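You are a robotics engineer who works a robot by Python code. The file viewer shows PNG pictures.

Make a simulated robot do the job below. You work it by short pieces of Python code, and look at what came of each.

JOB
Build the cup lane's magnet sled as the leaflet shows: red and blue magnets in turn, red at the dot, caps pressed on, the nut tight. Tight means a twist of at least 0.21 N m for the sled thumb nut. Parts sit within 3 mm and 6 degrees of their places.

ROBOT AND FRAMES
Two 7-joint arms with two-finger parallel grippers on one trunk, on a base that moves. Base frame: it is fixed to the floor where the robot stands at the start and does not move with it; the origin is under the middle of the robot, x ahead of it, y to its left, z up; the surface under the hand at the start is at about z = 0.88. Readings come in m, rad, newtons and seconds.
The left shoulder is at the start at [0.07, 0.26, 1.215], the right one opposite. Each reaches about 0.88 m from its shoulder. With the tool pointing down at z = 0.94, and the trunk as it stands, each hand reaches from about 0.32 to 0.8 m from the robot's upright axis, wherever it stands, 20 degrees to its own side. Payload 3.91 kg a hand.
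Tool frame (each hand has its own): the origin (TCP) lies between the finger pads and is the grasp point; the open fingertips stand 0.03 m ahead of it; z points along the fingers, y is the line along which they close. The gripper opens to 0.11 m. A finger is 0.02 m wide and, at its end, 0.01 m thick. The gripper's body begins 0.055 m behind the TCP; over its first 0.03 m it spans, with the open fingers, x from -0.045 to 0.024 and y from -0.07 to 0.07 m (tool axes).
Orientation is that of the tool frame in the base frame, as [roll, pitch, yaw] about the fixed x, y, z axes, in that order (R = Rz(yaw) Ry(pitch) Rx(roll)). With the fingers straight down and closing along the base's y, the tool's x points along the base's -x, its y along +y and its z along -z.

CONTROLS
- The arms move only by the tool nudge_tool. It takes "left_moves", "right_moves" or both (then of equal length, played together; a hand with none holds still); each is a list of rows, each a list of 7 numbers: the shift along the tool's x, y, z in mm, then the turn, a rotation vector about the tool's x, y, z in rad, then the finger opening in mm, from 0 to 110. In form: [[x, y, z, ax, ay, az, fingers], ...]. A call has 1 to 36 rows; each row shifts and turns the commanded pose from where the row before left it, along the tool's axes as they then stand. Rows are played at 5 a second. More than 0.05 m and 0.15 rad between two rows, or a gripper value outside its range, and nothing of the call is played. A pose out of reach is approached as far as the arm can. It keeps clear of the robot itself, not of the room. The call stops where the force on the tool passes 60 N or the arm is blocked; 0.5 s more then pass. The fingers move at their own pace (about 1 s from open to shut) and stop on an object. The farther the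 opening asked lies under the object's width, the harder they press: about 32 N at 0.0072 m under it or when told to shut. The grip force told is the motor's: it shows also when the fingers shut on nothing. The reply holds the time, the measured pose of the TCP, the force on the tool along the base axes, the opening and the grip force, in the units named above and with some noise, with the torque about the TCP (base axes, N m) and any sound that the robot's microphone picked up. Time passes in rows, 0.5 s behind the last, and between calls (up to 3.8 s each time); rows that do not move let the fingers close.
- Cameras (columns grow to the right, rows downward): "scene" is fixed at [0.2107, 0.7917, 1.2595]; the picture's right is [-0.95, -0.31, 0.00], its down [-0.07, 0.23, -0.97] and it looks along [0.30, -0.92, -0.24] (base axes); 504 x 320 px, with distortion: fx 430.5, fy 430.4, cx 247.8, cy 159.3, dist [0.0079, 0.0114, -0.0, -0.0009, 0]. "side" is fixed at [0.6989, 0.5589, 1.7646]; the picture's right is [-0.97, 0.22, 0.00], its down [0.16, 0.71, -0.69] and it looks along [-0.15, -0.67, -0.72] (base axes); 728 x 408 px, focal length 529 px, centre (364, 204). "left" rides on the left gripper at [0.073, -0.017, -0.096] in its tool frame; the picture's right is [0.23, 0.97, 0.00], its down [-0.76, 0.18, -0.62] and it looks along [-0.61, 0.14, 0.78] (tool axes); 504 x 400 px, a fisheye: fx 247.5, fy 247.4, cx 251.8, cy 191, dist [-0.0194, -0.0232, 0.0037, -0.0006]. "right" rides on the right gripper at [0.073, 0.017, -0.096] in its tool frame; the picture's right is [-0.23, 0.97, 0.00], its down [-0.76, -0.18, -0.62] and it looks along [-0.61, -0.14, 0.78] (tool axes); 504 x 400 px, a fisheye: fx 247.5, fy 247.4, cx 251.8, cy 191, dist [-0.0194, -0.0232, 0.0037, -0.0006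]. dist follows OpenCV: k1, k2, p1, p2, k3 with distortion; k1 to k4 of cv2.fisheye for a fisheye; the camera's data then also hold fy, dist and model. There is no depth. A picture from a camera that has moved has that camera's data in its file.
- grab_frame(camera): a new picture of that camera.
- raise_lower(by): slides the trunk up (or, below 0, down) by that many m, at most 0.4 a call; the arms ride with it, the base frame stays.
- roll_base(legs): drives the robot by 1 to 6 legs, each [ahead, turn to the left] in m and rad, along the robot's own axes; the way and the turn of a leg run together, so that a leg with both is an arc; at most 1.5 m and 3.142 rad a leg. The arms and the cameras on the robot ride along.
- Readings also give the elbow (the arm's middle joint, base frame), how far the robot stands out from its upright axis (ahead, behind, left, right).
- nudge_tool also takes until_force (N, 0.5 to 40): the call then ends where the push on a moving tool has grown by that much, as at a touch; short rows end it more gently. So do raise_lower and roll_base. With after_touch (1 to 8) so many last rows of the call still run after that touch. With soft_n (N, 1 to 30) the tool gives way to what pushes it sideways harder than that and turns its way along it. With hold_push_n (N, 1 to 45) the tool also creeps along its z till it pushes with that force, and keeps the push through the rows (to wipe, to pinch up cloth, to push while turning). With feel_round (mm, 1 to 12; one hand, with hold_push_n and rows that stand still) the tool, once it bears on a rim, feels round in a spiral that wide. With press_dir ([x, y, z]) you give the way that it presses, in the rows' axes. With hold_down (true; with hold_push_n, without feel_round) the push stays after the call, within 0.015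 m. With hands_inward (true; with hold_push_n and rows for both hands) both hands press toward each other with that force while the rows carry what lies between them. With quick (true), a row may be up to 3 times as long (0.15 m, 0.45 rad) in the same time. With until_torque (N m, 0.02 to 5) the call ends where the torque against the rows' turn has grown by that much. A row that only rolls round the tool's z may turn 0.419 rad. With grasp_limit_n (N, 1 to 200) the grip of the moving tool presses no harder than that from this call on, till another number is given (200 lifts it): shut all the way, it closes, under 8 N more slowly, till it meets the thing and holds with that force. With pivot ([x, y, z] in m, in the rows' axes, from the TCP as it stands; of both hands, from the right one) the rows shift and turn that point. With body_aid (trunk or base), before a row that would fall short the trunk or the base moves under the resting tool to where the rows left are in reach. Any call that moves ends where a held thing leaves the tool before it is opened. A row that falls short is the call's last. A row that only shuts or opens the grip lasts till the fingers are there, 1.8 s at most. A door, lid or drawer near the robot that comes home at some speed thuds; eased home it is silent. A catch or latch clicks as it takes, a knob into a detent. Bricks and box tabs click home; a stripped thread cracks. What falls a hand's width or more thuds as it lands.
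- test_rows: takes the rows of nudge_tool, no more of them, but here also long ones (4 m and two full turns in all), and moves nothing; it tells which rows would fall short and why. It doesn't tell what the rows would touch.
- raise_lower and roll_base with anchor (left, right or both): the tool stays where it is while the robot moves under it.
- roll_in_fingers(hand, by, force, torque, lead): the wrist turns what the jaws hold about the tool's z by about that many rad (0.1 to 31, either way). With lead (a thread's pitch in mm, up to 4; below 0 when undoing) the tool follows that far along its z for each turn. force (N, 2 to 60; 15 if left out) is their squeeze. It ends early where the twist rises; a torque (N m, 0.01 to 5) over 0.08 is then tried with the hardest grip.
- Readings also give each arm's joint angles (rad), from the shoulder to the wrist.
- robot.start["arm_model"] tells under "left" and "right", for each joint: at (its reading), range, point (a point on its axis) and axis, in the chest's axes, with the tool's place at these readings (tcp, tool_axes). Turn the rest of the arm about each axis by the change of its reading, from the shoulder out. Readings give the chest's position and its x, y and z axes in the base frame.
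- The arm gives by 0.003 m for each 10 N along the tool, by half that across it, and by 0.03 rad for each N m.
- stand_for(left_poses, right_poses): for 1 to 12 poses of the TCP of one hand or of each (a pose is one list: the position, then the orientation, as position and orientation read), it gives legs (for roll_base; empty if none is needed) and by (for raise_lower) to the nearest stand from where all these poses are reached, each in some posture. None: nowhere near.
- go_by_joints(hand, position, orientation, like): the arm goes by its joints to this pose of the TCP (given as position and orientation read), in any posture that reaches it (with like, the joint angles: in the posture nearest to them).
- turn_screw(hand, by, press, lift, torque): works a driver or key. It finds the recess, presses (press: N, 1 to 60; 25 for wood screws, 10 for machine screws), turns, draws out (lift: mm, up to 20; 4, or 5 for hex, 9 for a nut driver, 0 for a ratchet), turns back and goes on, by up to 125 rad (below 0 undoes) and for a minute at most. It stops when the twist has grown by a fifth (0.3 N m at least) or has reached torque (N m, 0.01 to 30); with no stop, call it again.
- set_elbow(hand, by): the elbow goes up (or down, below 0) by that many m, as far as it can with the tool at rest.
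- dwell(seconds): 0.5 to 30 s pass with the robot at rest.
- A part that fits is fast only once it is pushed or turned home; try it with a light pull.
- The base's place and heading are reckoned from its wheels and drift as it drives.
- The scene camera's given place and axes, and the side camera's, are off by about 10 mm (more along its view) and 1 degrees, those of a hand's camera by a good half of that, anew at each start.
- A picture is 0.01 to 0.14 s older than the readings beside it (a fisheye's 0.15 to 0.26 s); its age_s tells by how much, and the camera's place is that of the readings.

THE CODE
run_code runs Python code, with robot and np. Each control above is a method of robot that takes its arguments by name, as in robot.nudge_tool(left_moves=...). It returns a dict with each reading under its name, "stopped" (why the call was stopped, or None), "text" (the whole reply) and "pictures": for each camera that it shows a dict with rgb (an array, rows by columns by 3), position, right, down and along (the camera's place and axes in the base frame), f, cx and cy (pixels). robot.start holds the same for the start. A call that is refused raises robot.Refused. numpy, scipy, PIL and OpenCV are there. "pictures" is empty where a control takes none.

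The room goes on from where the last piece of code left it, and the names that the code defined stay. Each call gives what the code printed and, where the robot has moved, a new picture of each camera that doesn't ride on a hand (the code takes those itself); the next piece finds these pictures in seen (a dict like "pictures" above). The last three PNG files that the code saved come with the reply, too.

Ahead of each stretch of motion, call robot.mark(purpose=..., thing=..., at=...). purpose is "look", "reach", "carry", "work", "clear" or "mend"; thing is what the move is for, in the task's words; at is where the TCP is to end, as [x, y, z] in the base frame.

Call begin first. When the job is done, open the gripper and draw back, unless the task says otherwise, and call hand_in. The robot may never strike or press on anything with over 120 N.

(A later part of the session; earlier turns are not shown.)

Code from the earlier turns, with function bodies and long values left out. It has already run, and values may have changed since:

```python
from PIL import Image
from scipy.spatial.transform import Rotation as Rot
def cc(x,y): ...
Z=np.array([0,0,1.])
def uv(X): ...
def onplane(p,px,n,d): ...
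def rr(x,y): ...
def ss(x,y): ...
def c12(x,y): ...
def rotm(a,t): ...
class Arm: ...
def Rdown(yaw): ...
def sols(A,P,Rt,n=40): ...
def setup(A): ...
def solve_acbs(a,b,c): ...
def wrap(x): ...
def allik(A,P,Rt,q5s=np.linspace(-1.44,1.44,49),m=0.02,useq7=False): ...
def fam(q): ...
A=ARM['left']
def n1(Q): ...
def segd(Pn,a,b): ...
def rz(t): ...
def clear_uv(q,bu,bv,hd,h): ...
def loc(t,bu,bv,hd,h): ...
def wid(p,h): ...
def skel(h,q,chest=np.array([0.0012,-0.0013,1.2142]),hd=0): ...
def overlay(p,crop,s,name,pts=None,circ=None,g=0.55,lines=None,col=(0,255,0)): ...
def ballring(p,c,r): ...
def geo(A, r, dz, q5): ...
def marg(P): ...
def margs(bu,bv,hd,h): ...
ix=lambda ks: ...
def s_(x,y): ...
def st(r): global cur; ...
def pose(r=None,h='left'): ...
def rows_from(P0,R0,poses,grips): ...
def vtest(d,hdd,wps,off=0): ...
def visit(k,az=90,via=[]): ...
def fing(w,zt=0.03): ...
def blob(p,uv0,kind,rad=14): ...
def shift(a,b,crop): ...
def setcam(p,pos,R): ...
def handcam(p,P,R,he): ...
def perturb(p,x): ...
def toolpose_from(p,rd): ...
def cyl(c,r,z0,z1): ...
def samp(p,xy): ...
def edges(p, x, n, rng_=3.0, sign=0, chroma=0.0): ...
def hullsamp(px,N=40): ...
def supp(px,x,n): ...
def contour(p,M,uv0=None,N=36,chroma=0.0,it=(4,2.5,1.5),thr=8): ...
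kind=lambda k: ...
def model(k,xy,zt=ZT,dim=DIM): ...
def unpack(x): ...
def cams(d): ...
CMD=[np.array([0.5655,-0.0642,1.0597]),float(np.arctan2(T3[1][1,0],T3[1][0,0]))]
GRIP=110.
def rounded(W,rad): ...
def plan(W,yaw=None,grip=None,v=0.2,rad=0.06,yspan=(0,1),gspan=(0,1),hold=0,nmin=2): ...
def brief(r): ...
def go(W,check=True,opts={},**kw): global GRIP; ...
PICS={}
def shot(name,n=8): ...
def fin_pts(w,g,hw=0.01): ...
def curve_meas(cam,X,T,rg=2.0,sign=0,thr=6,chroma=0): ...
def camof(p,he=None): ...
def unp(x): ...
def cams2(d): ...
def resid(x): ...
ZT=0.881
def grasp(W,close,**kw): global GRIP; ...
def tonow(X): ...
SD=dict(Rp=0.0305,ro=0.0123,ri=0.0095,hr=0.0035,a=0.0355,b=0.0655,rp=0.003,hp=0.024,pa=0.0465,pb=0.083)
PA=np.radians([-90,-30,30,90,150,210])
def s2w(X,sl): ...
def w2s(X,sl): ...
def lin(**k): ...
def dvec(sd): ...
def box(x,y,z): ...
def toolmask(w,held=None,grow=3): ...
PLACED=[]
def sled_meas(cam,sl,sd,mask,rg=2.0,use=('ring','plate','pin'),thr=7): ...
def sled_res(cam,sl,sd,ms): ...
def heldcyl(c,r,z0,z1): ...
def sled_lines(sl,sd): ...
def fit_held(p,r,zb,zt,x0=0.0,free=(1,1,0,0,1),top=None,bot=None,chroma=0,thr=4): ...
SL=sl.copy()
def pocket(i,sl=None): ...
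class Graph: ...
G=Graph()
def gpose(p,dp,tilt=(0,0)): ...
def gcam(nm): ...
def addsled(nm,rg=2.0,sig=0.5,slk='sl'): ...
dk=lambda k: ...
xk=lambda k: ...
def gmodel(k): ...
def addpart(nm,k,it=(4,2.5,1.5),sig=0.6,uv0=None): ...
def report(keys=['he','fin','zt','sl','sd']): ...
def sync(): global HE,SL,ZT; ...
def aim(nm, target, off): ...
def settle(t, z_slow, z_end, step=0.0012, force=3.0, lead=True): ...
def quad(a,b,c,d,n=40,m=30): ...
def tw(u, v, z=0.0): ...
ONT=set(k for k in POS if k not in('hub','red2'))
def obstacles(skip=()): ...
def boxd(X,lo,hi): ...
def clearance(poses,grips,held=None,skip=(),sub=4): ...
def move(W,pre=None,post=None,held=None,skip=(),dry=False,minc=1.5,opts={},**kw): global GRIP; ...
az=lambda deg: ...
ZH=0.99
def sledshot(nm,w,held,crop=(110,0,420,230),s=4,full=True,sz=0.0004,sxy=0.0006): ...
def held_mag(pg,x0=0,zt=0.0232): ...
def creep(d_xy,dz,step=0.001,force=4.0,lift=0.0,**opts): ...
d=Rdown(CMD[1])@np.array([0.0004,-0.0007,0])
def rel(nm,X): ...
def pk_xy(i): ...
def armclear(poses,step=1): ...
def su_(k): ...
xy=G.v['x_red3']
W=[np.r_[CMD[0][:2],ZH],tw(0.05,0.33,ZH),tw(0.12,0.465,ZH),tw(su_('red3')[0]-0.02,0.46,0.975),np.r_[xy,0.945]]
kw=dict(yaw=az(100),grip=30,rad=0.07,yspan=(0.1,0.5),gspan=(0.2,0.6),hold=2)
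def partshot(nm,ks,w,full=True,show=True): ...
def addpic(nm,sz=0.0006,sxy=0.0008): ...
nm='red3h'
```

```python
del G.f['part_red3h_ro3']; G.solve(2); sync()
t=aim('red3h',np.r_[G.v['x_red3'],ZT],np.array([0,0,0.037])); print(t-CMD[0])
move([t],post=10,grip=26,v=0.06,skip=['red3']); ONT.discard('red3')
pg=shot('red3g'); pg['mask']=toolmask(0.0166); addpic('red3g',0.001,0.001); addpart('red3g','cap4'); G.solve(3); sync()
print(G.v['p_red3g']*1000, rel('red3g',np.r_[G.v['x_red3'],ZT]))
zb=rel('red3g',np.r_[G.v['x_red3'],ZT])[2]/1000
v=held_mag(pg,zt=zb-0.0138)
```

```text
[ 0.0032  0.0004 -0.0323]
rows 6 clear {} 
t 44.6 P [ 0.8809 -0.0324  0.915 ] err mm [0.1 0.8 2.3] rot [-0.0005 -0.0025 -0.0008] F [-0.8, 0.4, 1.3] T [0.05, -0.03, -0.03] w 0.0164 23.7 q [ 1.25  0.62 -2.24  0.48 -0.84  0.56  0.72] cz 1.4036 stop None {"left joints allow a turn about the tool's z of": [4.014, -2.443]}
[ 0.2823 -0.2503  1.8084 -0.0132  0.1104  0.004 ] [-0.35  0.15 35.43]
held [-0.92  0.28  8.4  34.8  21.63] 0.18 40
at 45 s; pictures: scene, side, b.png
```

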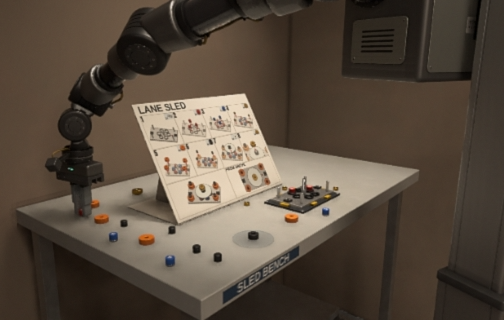

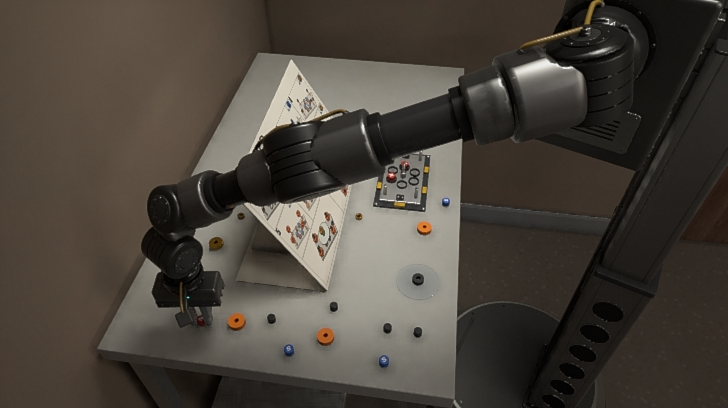

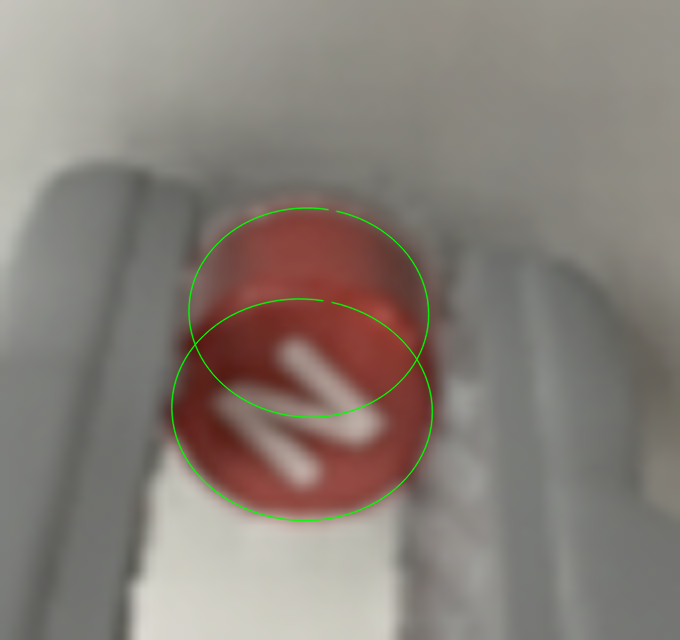

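```python
off=np.array([-0.0006,0.0001,0.0354]); t=pocket(4)-Rdown(az(120))@off+[0.0001,0.0006,0]
robot.mark(purpose='carry',thing='red magnet',at=t.round(4).tolist())
W=[np.r_[CMD[0][:2],0.965],tw(0.12,0.465,0.985),tw(0.04,0.33,0.985),np.r_[t[:2],0.985],np.r_[t[:2],t[2]+0.0085]]
move(W,held=(off[0],0.0085,0.021,0.0355),yaw=az(120),rad=0.05,yspan=(0.5,0.9),hold=3)
sledshot('s7',0.0166,(off[0],0.0085,0.021,0.036)); print(rel('s7',pocket(4)))
```

```text
rows 25 clear {'stud/tip': np.float64(12.0)} 
t 49.9 P [ 0.3779 -0.2955  0.9367] err mm [ 1.9 -0.1 -1.3] rot [-0.0019 -0.0009 -0.0035] F [-0.3, 0.5, 0.1] T [0.01, -0.01, 0.05] w 0.0164 23.4 q [ 1.31  0.05 -2.    1.77 -1.18 -0.34  2.6 ] cz 1.403 stop None {'left_mean force': [0.09, -0.54, -0.52], 'right_mean force': [-0.21, -0.26, 0.08], "left joints allow a turn about the tool's z of": [5.76, -0.349]}
s7 dp [ 1.17 -1.   -0.58 -0.49 -0.12  0.28] rms 0.77 n 98 sl [ 0.3951 -0.3209  0.894  -0.3862]
[ 0.16 -1.06 43.46]
at 50 s; pictures: scene, side, a.png
```

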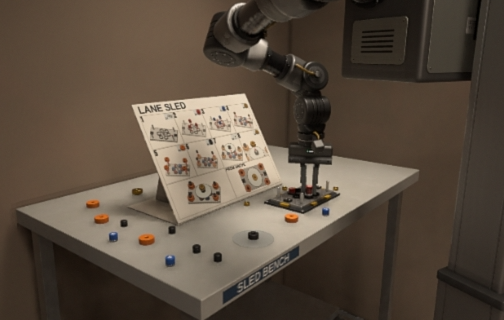

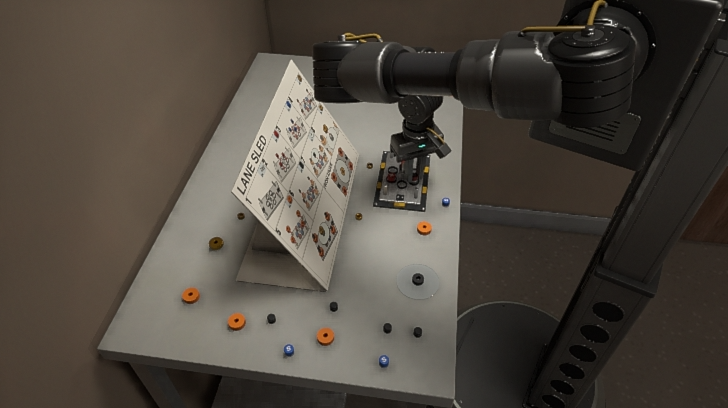

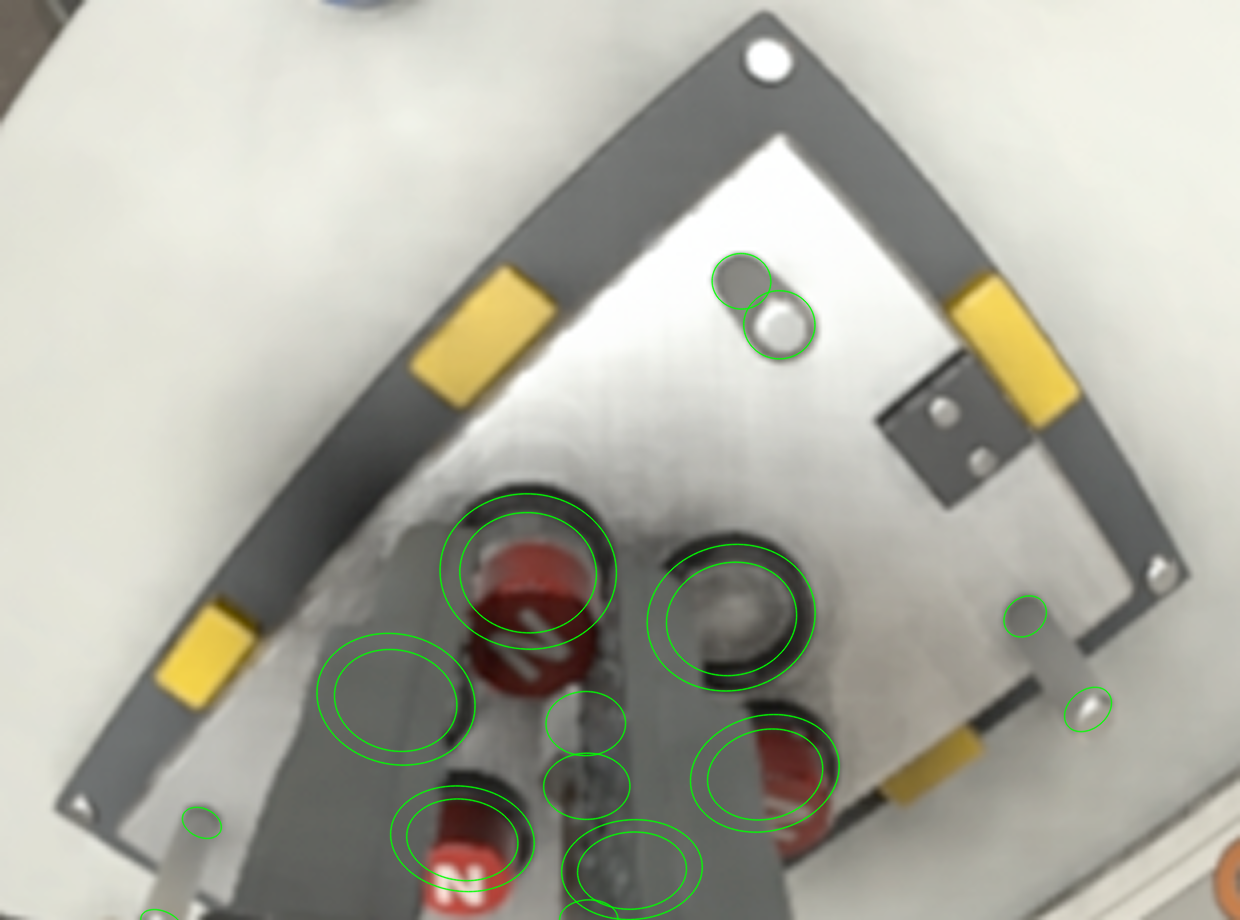

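```python
def insert(nm,target,off,over=0.003,fast=0.002,step=0.0012,force=4.0):
    # side correction first, then down with a touch stop
    d=rel(nm,target)/1000-off; Rr=Rdown(CMD[1]); dxy=Rr@np.r_[d[:2],0]; a=CMD[0]+dxy; tot=d[2]+over
    zs=[0.0005]; 
    while zs[-1]<tot-1e-6: zs.append(min(tot,zs[-1]+(step if tot-over-zs[-1]<0.007 else 0.004)))
    poses=[(a-Z*z,Rr) for z in zs]
    r=st(robot.nudge_tool(left_moves=rows_from(CMD[0],Rr,poses,[GRIP]*len(poses)),until_force=force))
    CMD[0]=np.r_[a[:2],poses[-1][0][2] if r['stopped'] is None else r['left_position'][2]]; print('shift',d*1000,'rows',len(poses)); brief(r); return r
def brief(r):
    P_,R_=pose(r); e=(P_-CMD[0])*1000; w=Rot.from_matrix(R_@Rdown(CMD[1]).T).as_rotvec()
    extra={k:v for k,v in r.items() if k not in robot.start and k not in('pictures','right_mean force') and not k.startswith('left joints') and not k.startswith('stopped in')}
    print('t',r['clock'],'P',P_,'err mm',e.round(1),'rot',w.round(4),'F',r['left_force'],'T',r['left_ft_torque'],'w',r['left_grip_width'],r['left_finger_force'],'q',np.round(r['left_joint angles'],2),'cz',r['chest position'][2],'stop',(r['stopped'] or '')[:90],extra or '')
insert('s7',pocket(4),off+[0.0002,-0.0001,0])
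sledshot('s8',0.0166,(off[0],0.0085,0.021,0.036),sz=0.001); print(rel('s8',pocket(4)))
```

```text
shift [ 0.56 -1.06  8.06] rows 8
t 51.5 P [ 0.3751 -0.2957  0.9335] err mm [ 0.2 -0.7  0. ] rot [-0.0019 -0.0009 -0.0035] F [0.3, -1.3, -1.0] T [-0.03, -0.03, 0.0] w 0.0164 23.2 q [ 1.3   0.05 -2.01  1.76 -1.18 -0.35  2.59] cz 1.4033 stop stopped in row 5 (left hand): the force on the tool changed by as much as was asked; the c 
s8 dp [ 0.34 -0.84  0.17  0.03  0.02 -0.17] rms 0.72 n 89 sl [ 0.3952 -0.3209  0.8942 -0.3862]
[-0.7   0.9  39.52]
at 51 s; pictures: scene, side, a.png
```

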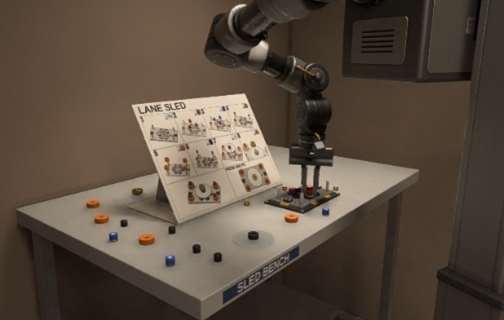

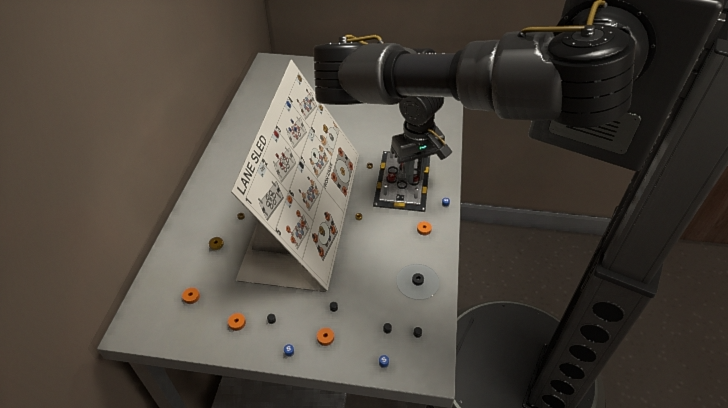

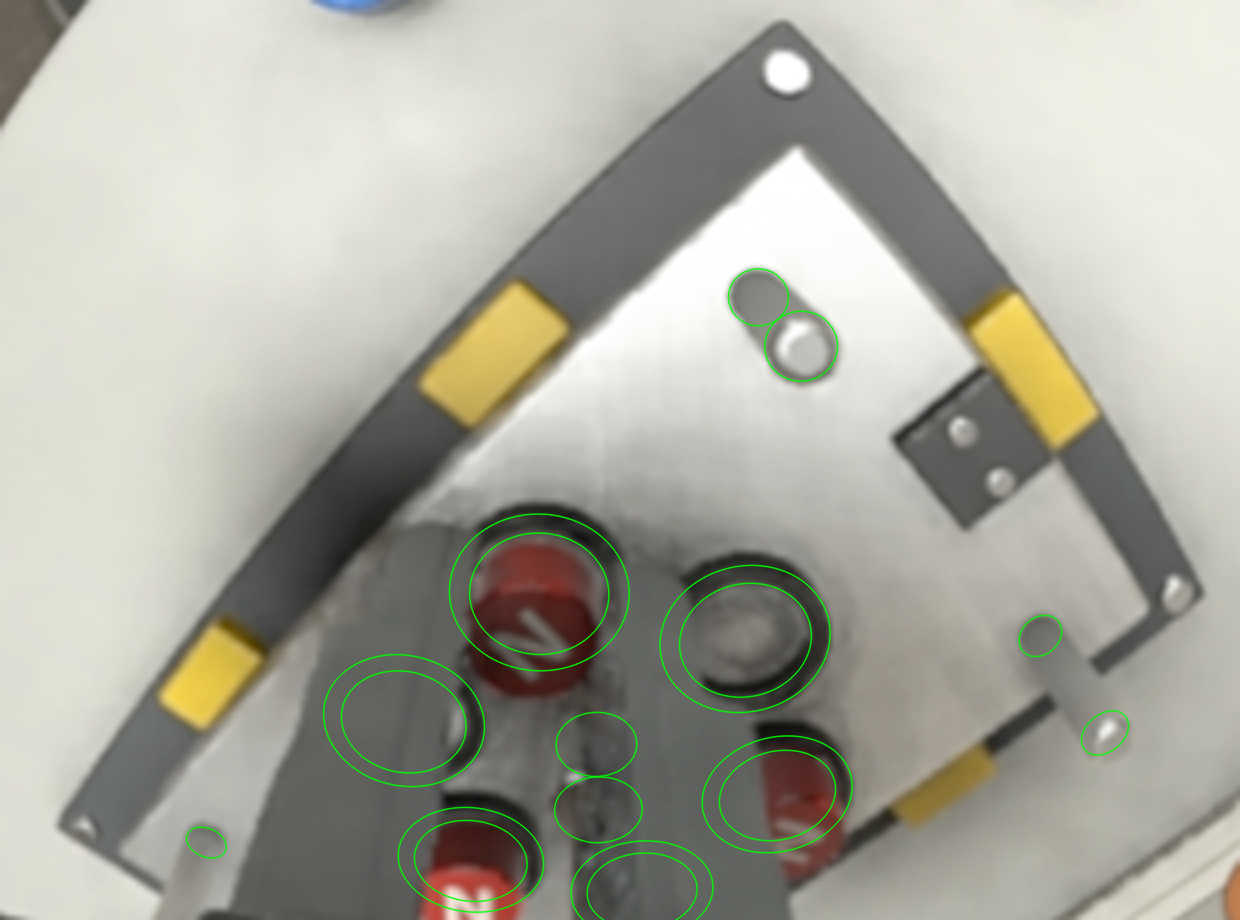

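```python
CMD[0][2]+=G.v['p_s8'][2]*0
creep(Rdown(CMD[1])@np.array([-0.0002,0.0008,0]),0.0065,step=0.0012)
sledshot('s9',0.0166,(off[0],0.0085,0.021,0.036),sz=0.001); print(rel('s9',pocket(4)))
```

```text
t 52.8 P [ 0.378  -0.2938  0.932 ] err mm [2.3 1.3 0. ] rot [-0.0036 -0.0031 -0.0035] F [0.1, -2.1, 0.9] T [0.0, 0.02, 0.01] w 0.0164 23.8 q [ 1.3   0.05 -2.01  1.76 -1.18 -0.35  2.59] cz 1.4034 stop stopped in row 4 (left hand): the force on the tool changed by as much as was asked; the c 
s9 dp [ 0.68 -0.81  0.92 -0.07  0.01 -0.14] rms 0.72 n 87 sl [ 0.3953 -0.3208  0.8941 -0.3863]
[-0.29 -0.16 38.77]
at 53 s; pictures: scene, side, a.png
```

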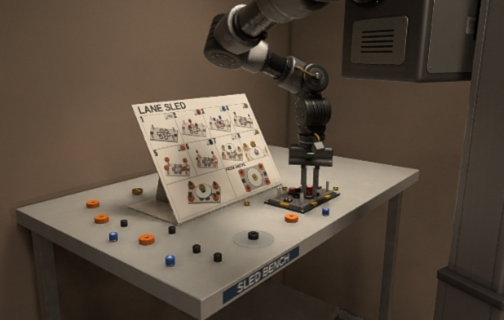

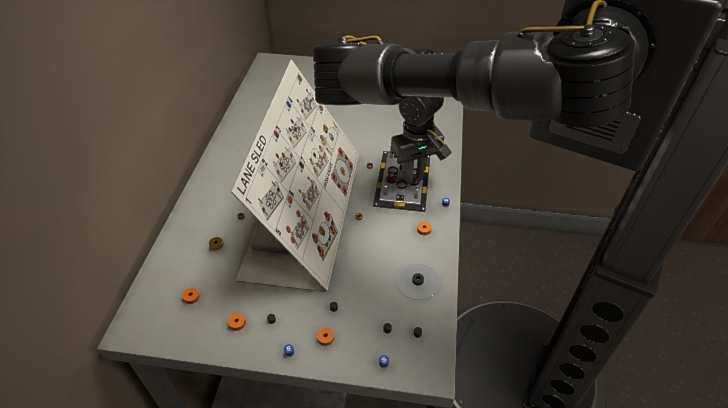

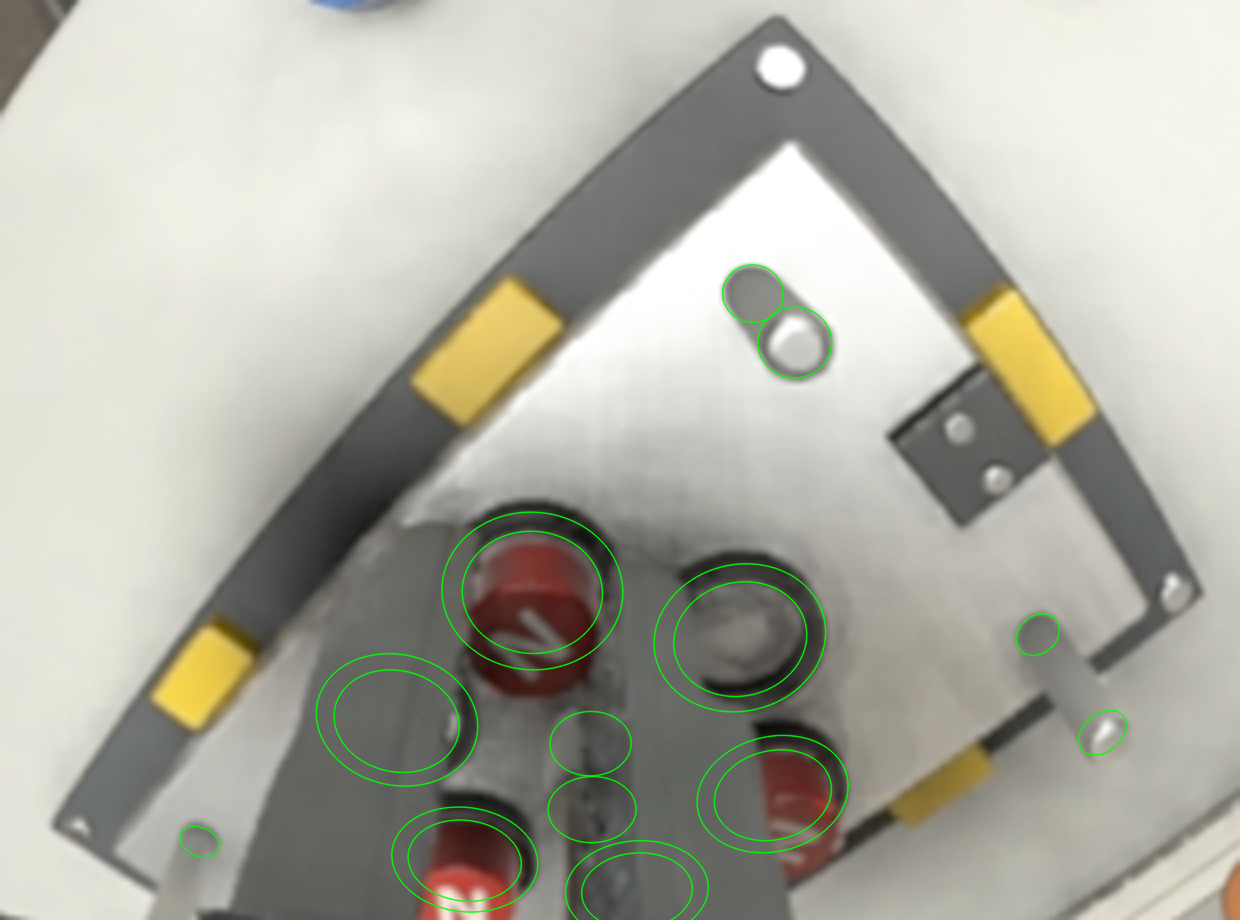

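```python
ims=[]
for nm in ['s5','s6','s3','s7','s8','s9']:
    ims.append(overlay(gcam(nm),(214,115,274,180),8,None,lines=[],g=0.45))
Image.fromarray(np.concatenate([np.concatenate(ims[:3],1),np.concatenate(ims[3:],1)],0)).save('a.png')
for nm,k in [('s3',0),('s5',2),('s6',2),('s7',4),('s8',4),('s9',4)]: print(nm,rel(nm,pocket(k)),PICS[nm]['rd'][0]-PICS[nm]['cmd'][0])
print(cur['text'][:400])
```

```text
s3 [ 1.83 -0.05 36.22] [ 0.0001 -0.001  -0.0001]
s5 [-0.03 -0.53 40.56] [ 0.0004 -0.0009  0.0009]
s6 [-0.19 -0.   36.93] [ 0.0002 -0.0008 -0.0005]
s7 [ 0.25 -1.06 43.32] [ 0.0022 -0.0006 -0.0012]
s8 [-0.69  0.9  39.5 ] [ 0.001  -0.0013 -0.0001]
s9 [-0.29 -0.16 38.77] [0.0018 0.     0.0006]
clock: 52.8
left_position: [0.378, -0.2938, 0.932]
left_orientation: [3.139, 0.004, 1.705]
left_force: [0.1, -2.1, 0.9]
left_ft_torque: [0.0, 0.02, 0.01]
left_grip_width: 0.0164
left_finger_force: 23.8
left_joint angles: [1.302, 0.051, -2.007, 1.765, -1.176, -0.351, 2.59]
left_elbow: [0.5603, -0.1792, 1.2896]
right_position: [0.0684, -0.6549, 1.3297]
right_orientation: [3.141, 0.001, 2.388]
right_
at 53 s; pictures: a.png
```

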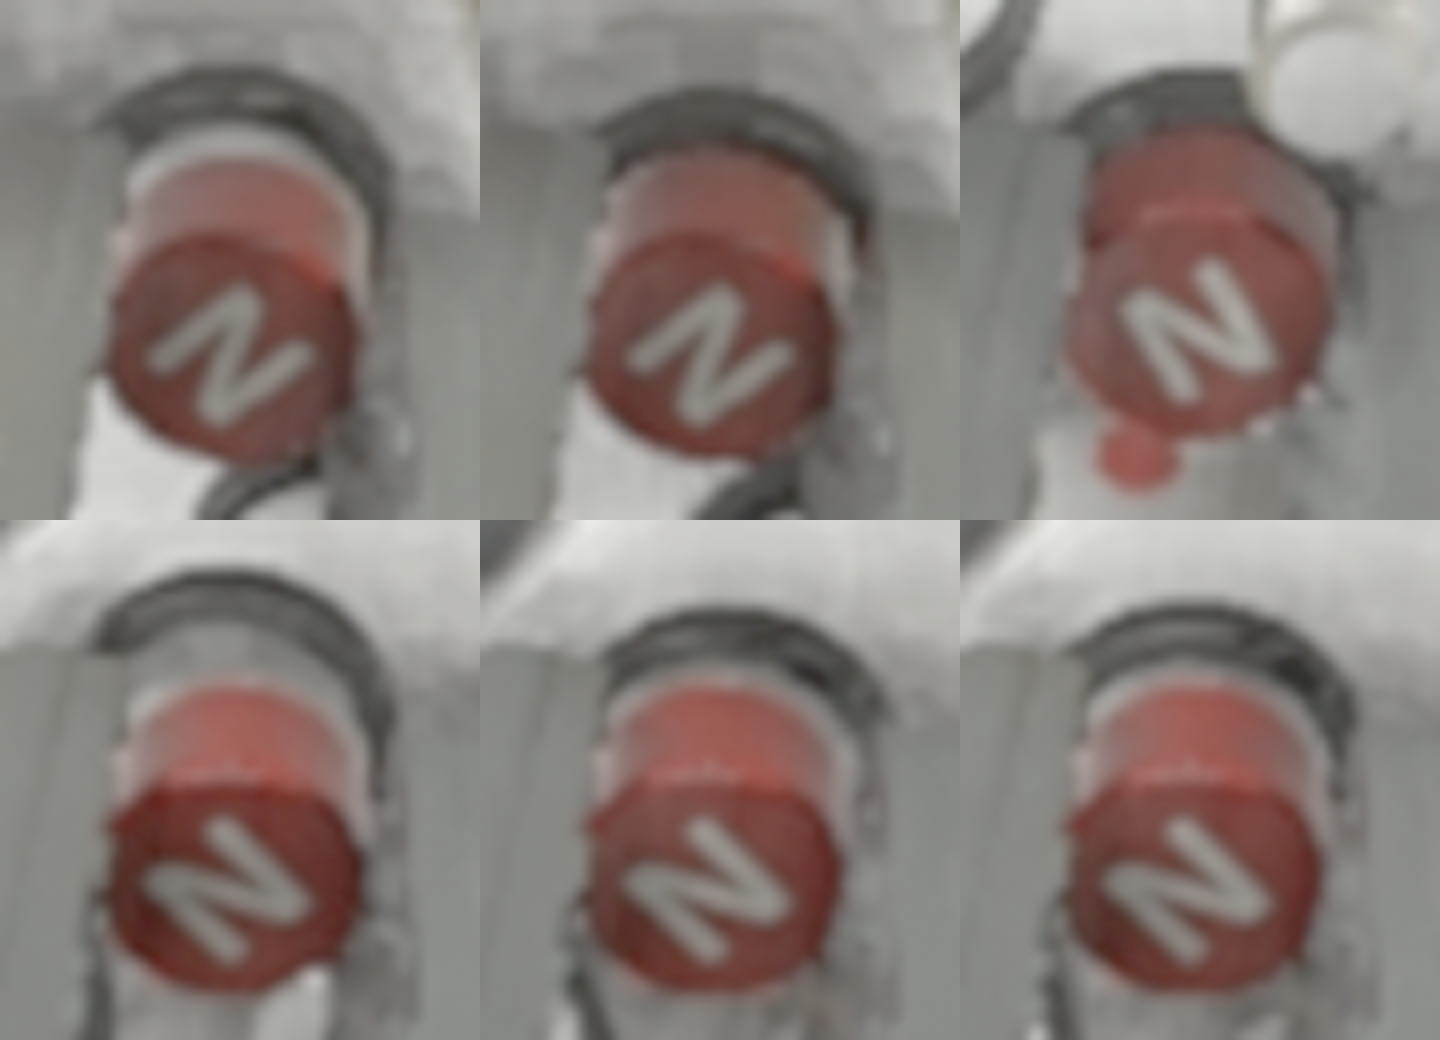

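```python
creep(Rdown(CMD[1])@np.array([-0.0004,0.0,0]),0.006,step=0.0012,force=8)
sledshot('s10',0.0166,(off[0],0.0085,0.021,0.036),sz=0.001); print(rel('s10',pocket(4)))
```

```text
t 55.1 P [ 0.376  -0.2961  0.9289] err mm [ 0.2 -0.6  0. ] rot [-0.0036 -0.0031 -0.0035] F [1.6, -2.2, 0.9] T [-0.05, -0.04, -0.01] w 0.0164 22.5 q [ 1.3   0.05 -2.01  1.76 -1.17 -0.35  2.58] cz 1.4033 stop stopped in row 7 (left hand): the force on the tool changed by as much as was asked; the c 
s10 dp [ 0.48 -0.81  1.31 -0.1   0.02  0.36] rms 0.8 n 85 sl [ 0.3953 -0.3208  0.8941 -0.3864]
[ 0.07  0.02 36.13]
at 55 s; pictures: scene, side, a.png
```

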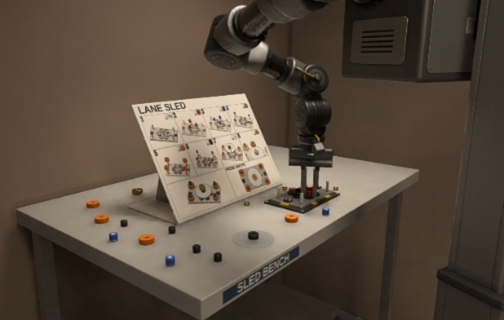

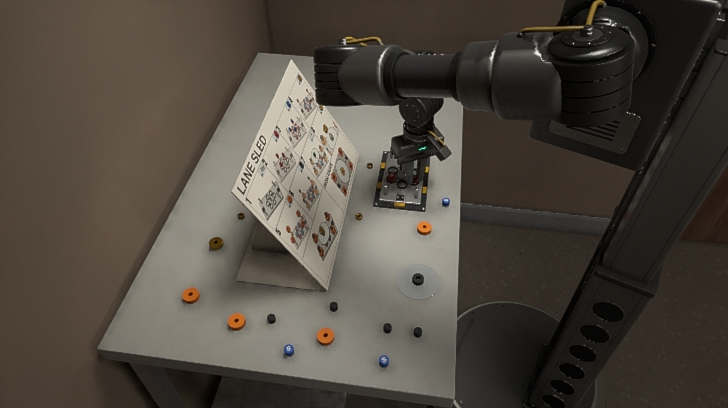

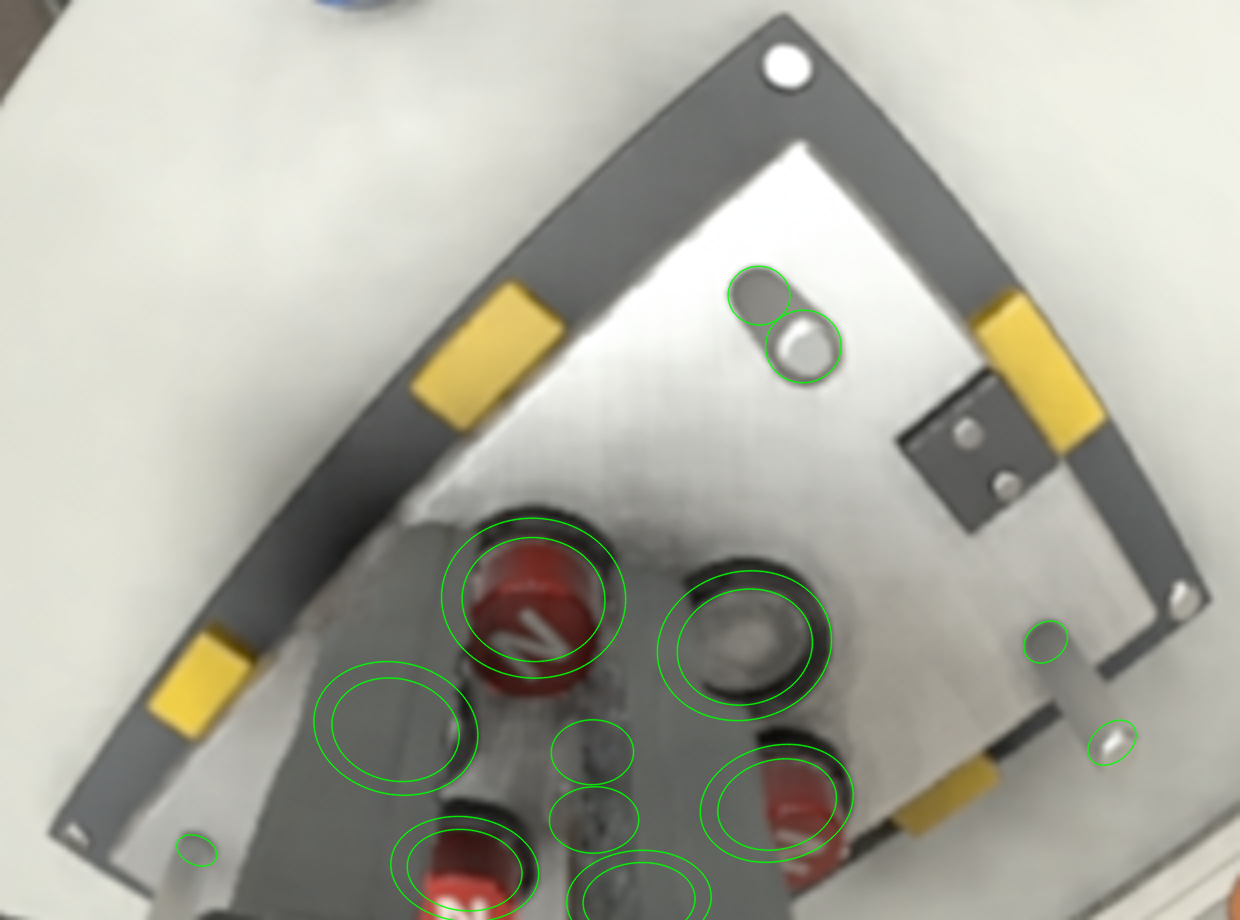

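```python
PLACED.append((*pk_xy(4),0.0088,0,0.0145)); CMD[0][2]+=0.001
BIAS=np.array([0.0003,-0.0008,0])
def hoverpos(xy,yaw,ox,z): return np.r_[(np.r_[xy,0]-Rdown(yaw)@np.array([ox,0,0])-BIAS)[:2],z]
h=hoverpos(G.v['x_blue1'],az(90),-0.0045,0.94)
robot.mark(purpose='reach',thing='blue magnet',at=[*h[:2].round(4).tolist(),0.9165])
move([np.r_[CMD[0][:2],0.972],np.r_[h[:2],0.972],h],pre=23,yaw=az(90),grip=30,rad=0.03,yspan=(0.25,0.9),gspan=(0.3,0.7),hold=2)
partshot('blue1h',['blue1'],0.03)
```

```text
rows 12 clear {'stud/tip': np.float64(11.7), 'placed/tip': np.float64(2.2)} 
t 58.1 P [ 0.3271 -0.2113  0.94  ] err mm [1.9 1.6 0. ] rot [ 0.0016 -0.0013 -0.0024] F [0.0, -0.7, 0.2] T [0.02, 0.02, 0.0] w 0.0296 0.0 q [ 1.31 -0.   -2.15  2.08 -1.18 -0.5   2.43] cz 1.4043 stop  {'left_mean force': [0.12, -0.01, -0.24]}
blue1h dp [ 1.19  0.88  0.23 -0.   -0.03  0.  ] {'blue1': 0.42} rel [-8.99 -0.37 61.12]
at 58 s; pictures: scene, side, a.png
```

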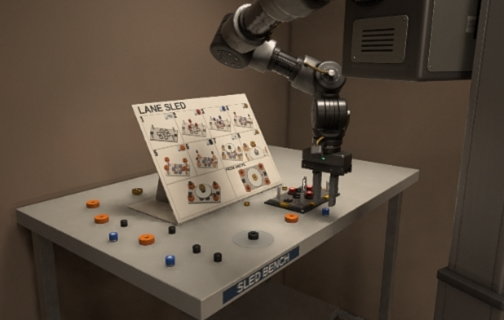

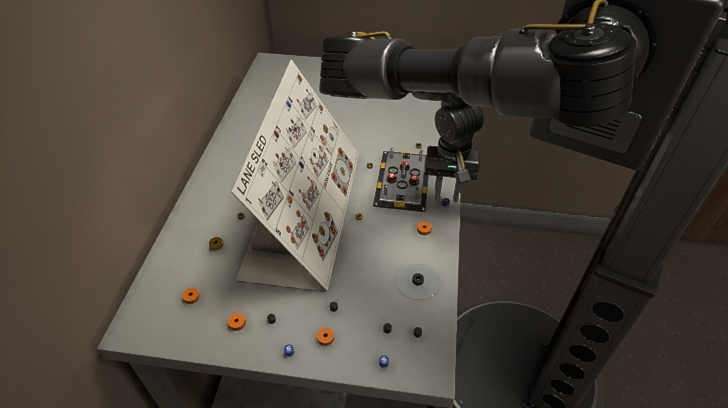

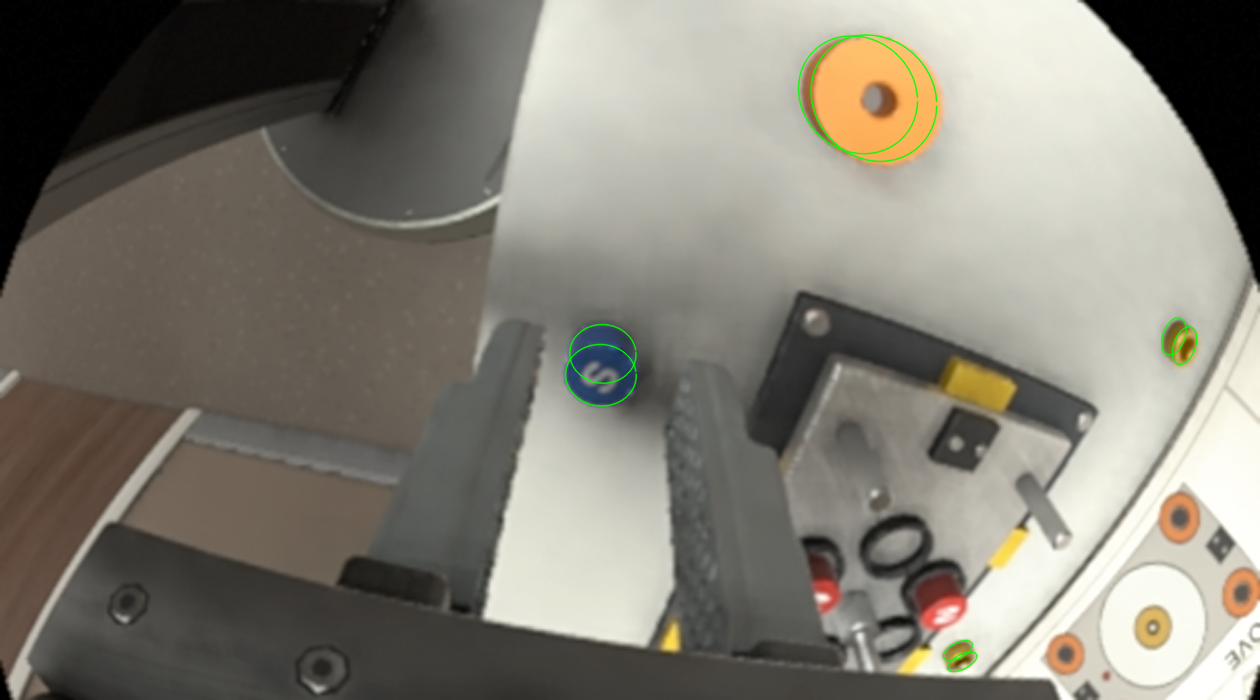

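```python
def pickmag(k,ox,azd,pi):
    t=aim(k+'h',np.r_[G.v['x_'+k],ZT],np.array([ox,0,0.037])); print('corr',(t-CMD[0])*1000)
    move([t],post=10,grip=26,v=0.06,skip=[k]); ONT.discard(k)
    pg=shot(k+'g'); pg['mask']=toolmask(0.0166)
    zb=0.5*(0.037+pg['rd'][0][2]-ZT); print('zb',zb)
    v=held_mag(pg,x0=ox,zt=zb-0.0138)
    return np.array([v[0]+0.0005,0.0,zb])
def carrymag(off,azd,pi,nm,via=[],zh=0.975,yspan=(0.2,0.85)):
    t=pocket(pi)-Rdown(az(azd))@off-BIAS
    robot.mark(purpose='carry',thing='blue magnet',at=t.round(4).tolist())
    W=[np.r_[CMD[0][:2],zh]]+via+[np.r_[t[:2],zh],np.r_[t[:2],t[2]+0.0085]]
    move(W,held=(off[0],0.0088,off[2]-0.015,off[2]),yaw=az(azd),rad=0.035,yspan=yspan,hold=3)
    sledshot(nm,0.0166,(off[0],0.0085,0.021,0.037)); print('pocket',rel(nm,pocket(pi)),'magnet',off*1000)
off=pickmag('blue1',-0.004,90,3)
carrymag(off,90,3,'s11')
```

```text
corr [ -2.2182  -4.4546 -24.1273]
rows 5 clear {} 
t 59.8 P [ 0.3232 -0.2162  0.9155] err mm [ 0.2  1.2 -0.4] rot [ 0.0035 -0.0021 -0.0024] F [-0.7, -0.3, -1.0] T [0.01, 0.02, 0.0] w 0.0166 23.1 q [ 1.26 -0.   -2.17  2.   -1.15 -0.52  2.35] cz 1.4043 stop  
zb 0.03684853351488271
held [-3.76  0.1   8.4  35.67 23.05] 0.24 40
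rows 11 clear {'placed/tip': np.float64(3.7), 'placed/held': np.float64(13.2)} 
t 62.1 P [ 0.408  -0.2873  0.94  ] err mm [0.1 1.  0.6] rot [ 0.0035 -0.0021 -0.0024] F [-0.2, 0.4, -0.9] T [0.02, -0.01, 0.0] w 0.0166 23.6 q [ 1.38  0.1  -2.09  1.79 -1.08 -0.29  2.03] cz 1.4042 stop  {'left_mean force': [-0.26, 0.23, -0.16]}
s11 dp [ 0.82 -0.32  0.51 -0.1   0.06  0.42] rms 0.53 n 77 sl [ 0.3953 -0.3208  0.8941 -0.3864]
pocket [-4.04 -0.37 45.87] magnet [-3.2588  0.     36.8485]
at 62 s; pictures: scene, side, b.png, a.png
```

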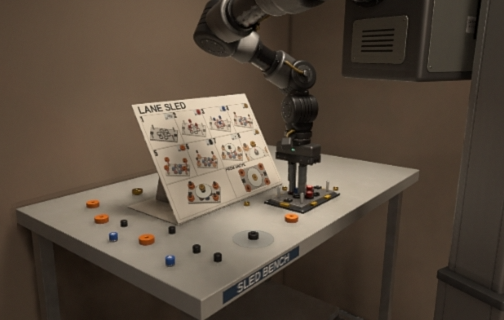

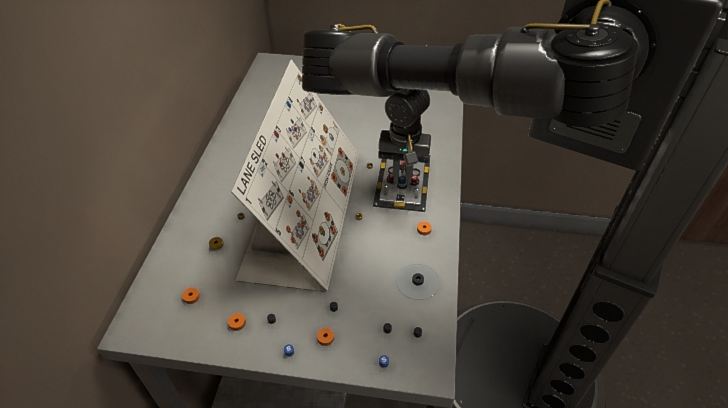

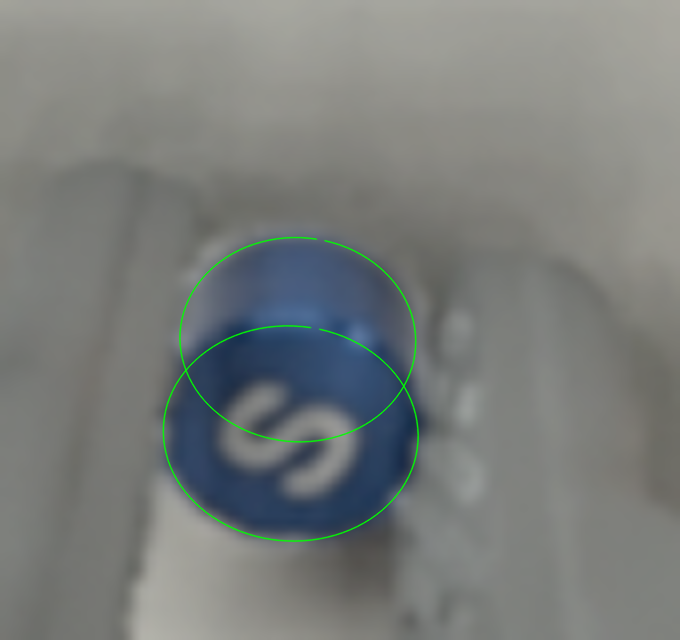

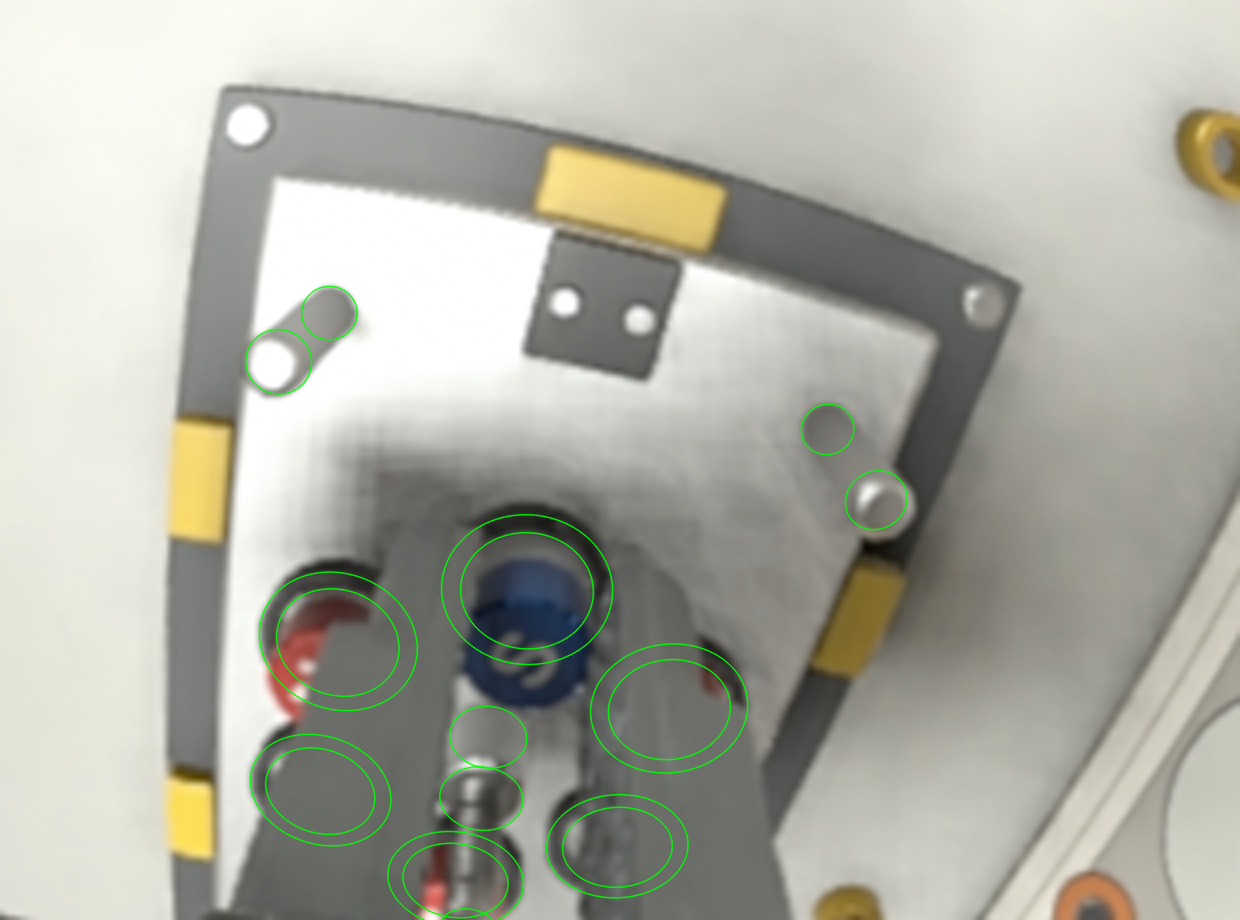

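```python
r=st(robot.dwell(seconds=1.0)); brief(r)
sledshot('s12',0.0166,(off[0],0.0085,0.021,0.037)); print('pocket',rel('s12',pocket(3)),'magnet',off*1000)
```

```text
t 63.1 P [ 0.4082 -0.2872  0.9401] err mm [0.3 1.1 0.7] rot [ 0.0035 -0.0021 -0.0024] F [0.2, 0.5, -0.5] T [0.02, 0.01, -0.03] w 0.0166 23.2 q [ 1.38  0.1  -2.09  1.79 -1.08 -0.29  2.03] cz 1.4042 stop  {'left_mean force': [-0.25, -0.03, -0.59]}
s12 dp [ 0.86 -0.16  0.54 -0.12  0.09  0.3 ] rms 0.53 n 75 sl [ 0.3952 -0.3207  0.894  -0.3864]
pocket [-4.2  -0.38 45.91] magnet [-3.2588  0.     36.8485]
at 63 s; pictures: scene, side, a.png
```

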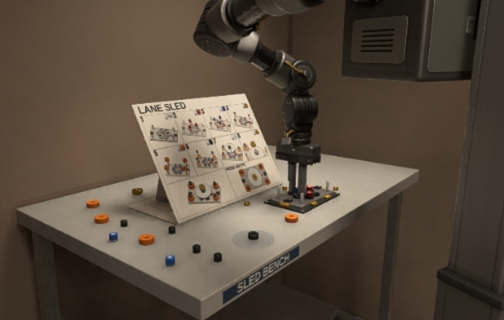

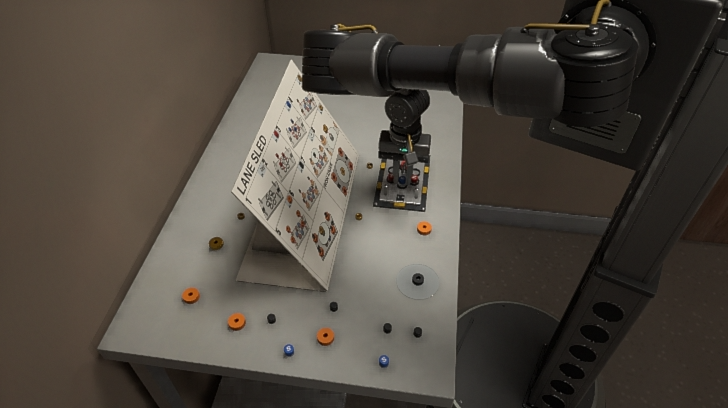

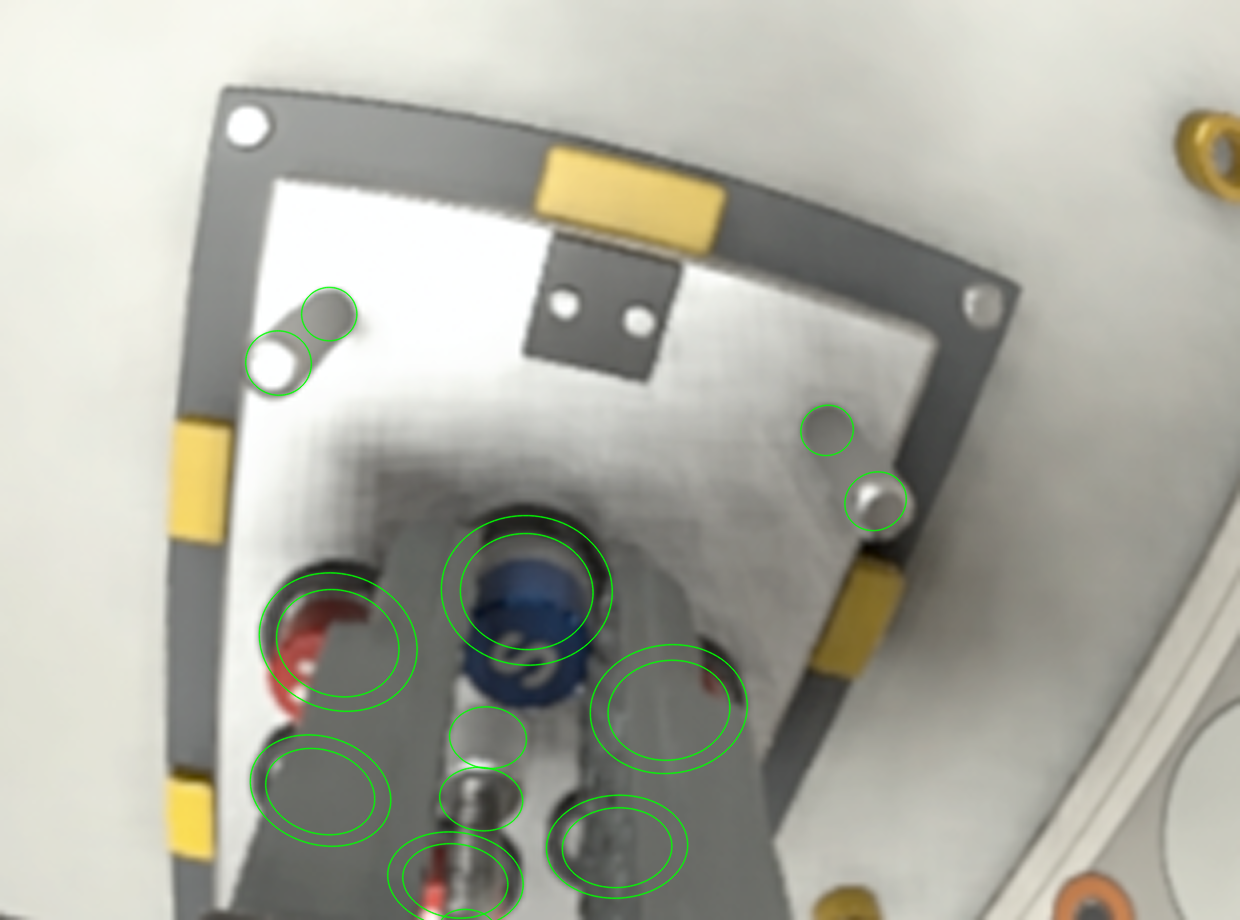

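```python
def ins2(nm,target,off,k=0.55,**kw):
    res=G.v['p_'+nm][:3]-BIAS; res[2]=0; rt=Rdown(CMD[1]).T@res
    return insert(nm,target,off-k*rt,**kw)
ins2('s12',pocket(3),off,force=8,over=0.0035)
sledshot('s13',0.0166,(off[0],0.0085,0.021,0.037),sz=0.001); print('pocket',rel('s13',pocket(3)),'magnet',off*1000)
```

```text
shift [-0.4987 -0.2304  9.0615] rows 9
t 65.8 P [ 0.4077 -0.2887  0.9308] err mm [ 0.2 -0.   0. ] rot [ 0.0035 -0.0021 -0.0024] F [0.0, -0.1, 0.3] T [0.01, -0.02, 0.0] w 0.0166 23.6 q [ 1.36  0.09 -2.1   1.76 -1.07 -0.3   2.01] cz 1.4042 stop stopped in row 9 (left hand): the force on the tool changed by as much as was asked; the c 
s13 dp [ 0.87 -1.23 -0.05 -0.2  -0.01 -0.13] rms 0.6 n 68 sl [ 0.3952 -0.3207  0.894  -0.3863]
pocket [-2.66 -0.55 36.77] magnet [-3.2588  0.     36.8485]
at 66 s; pictures: scene, side, a.png
```

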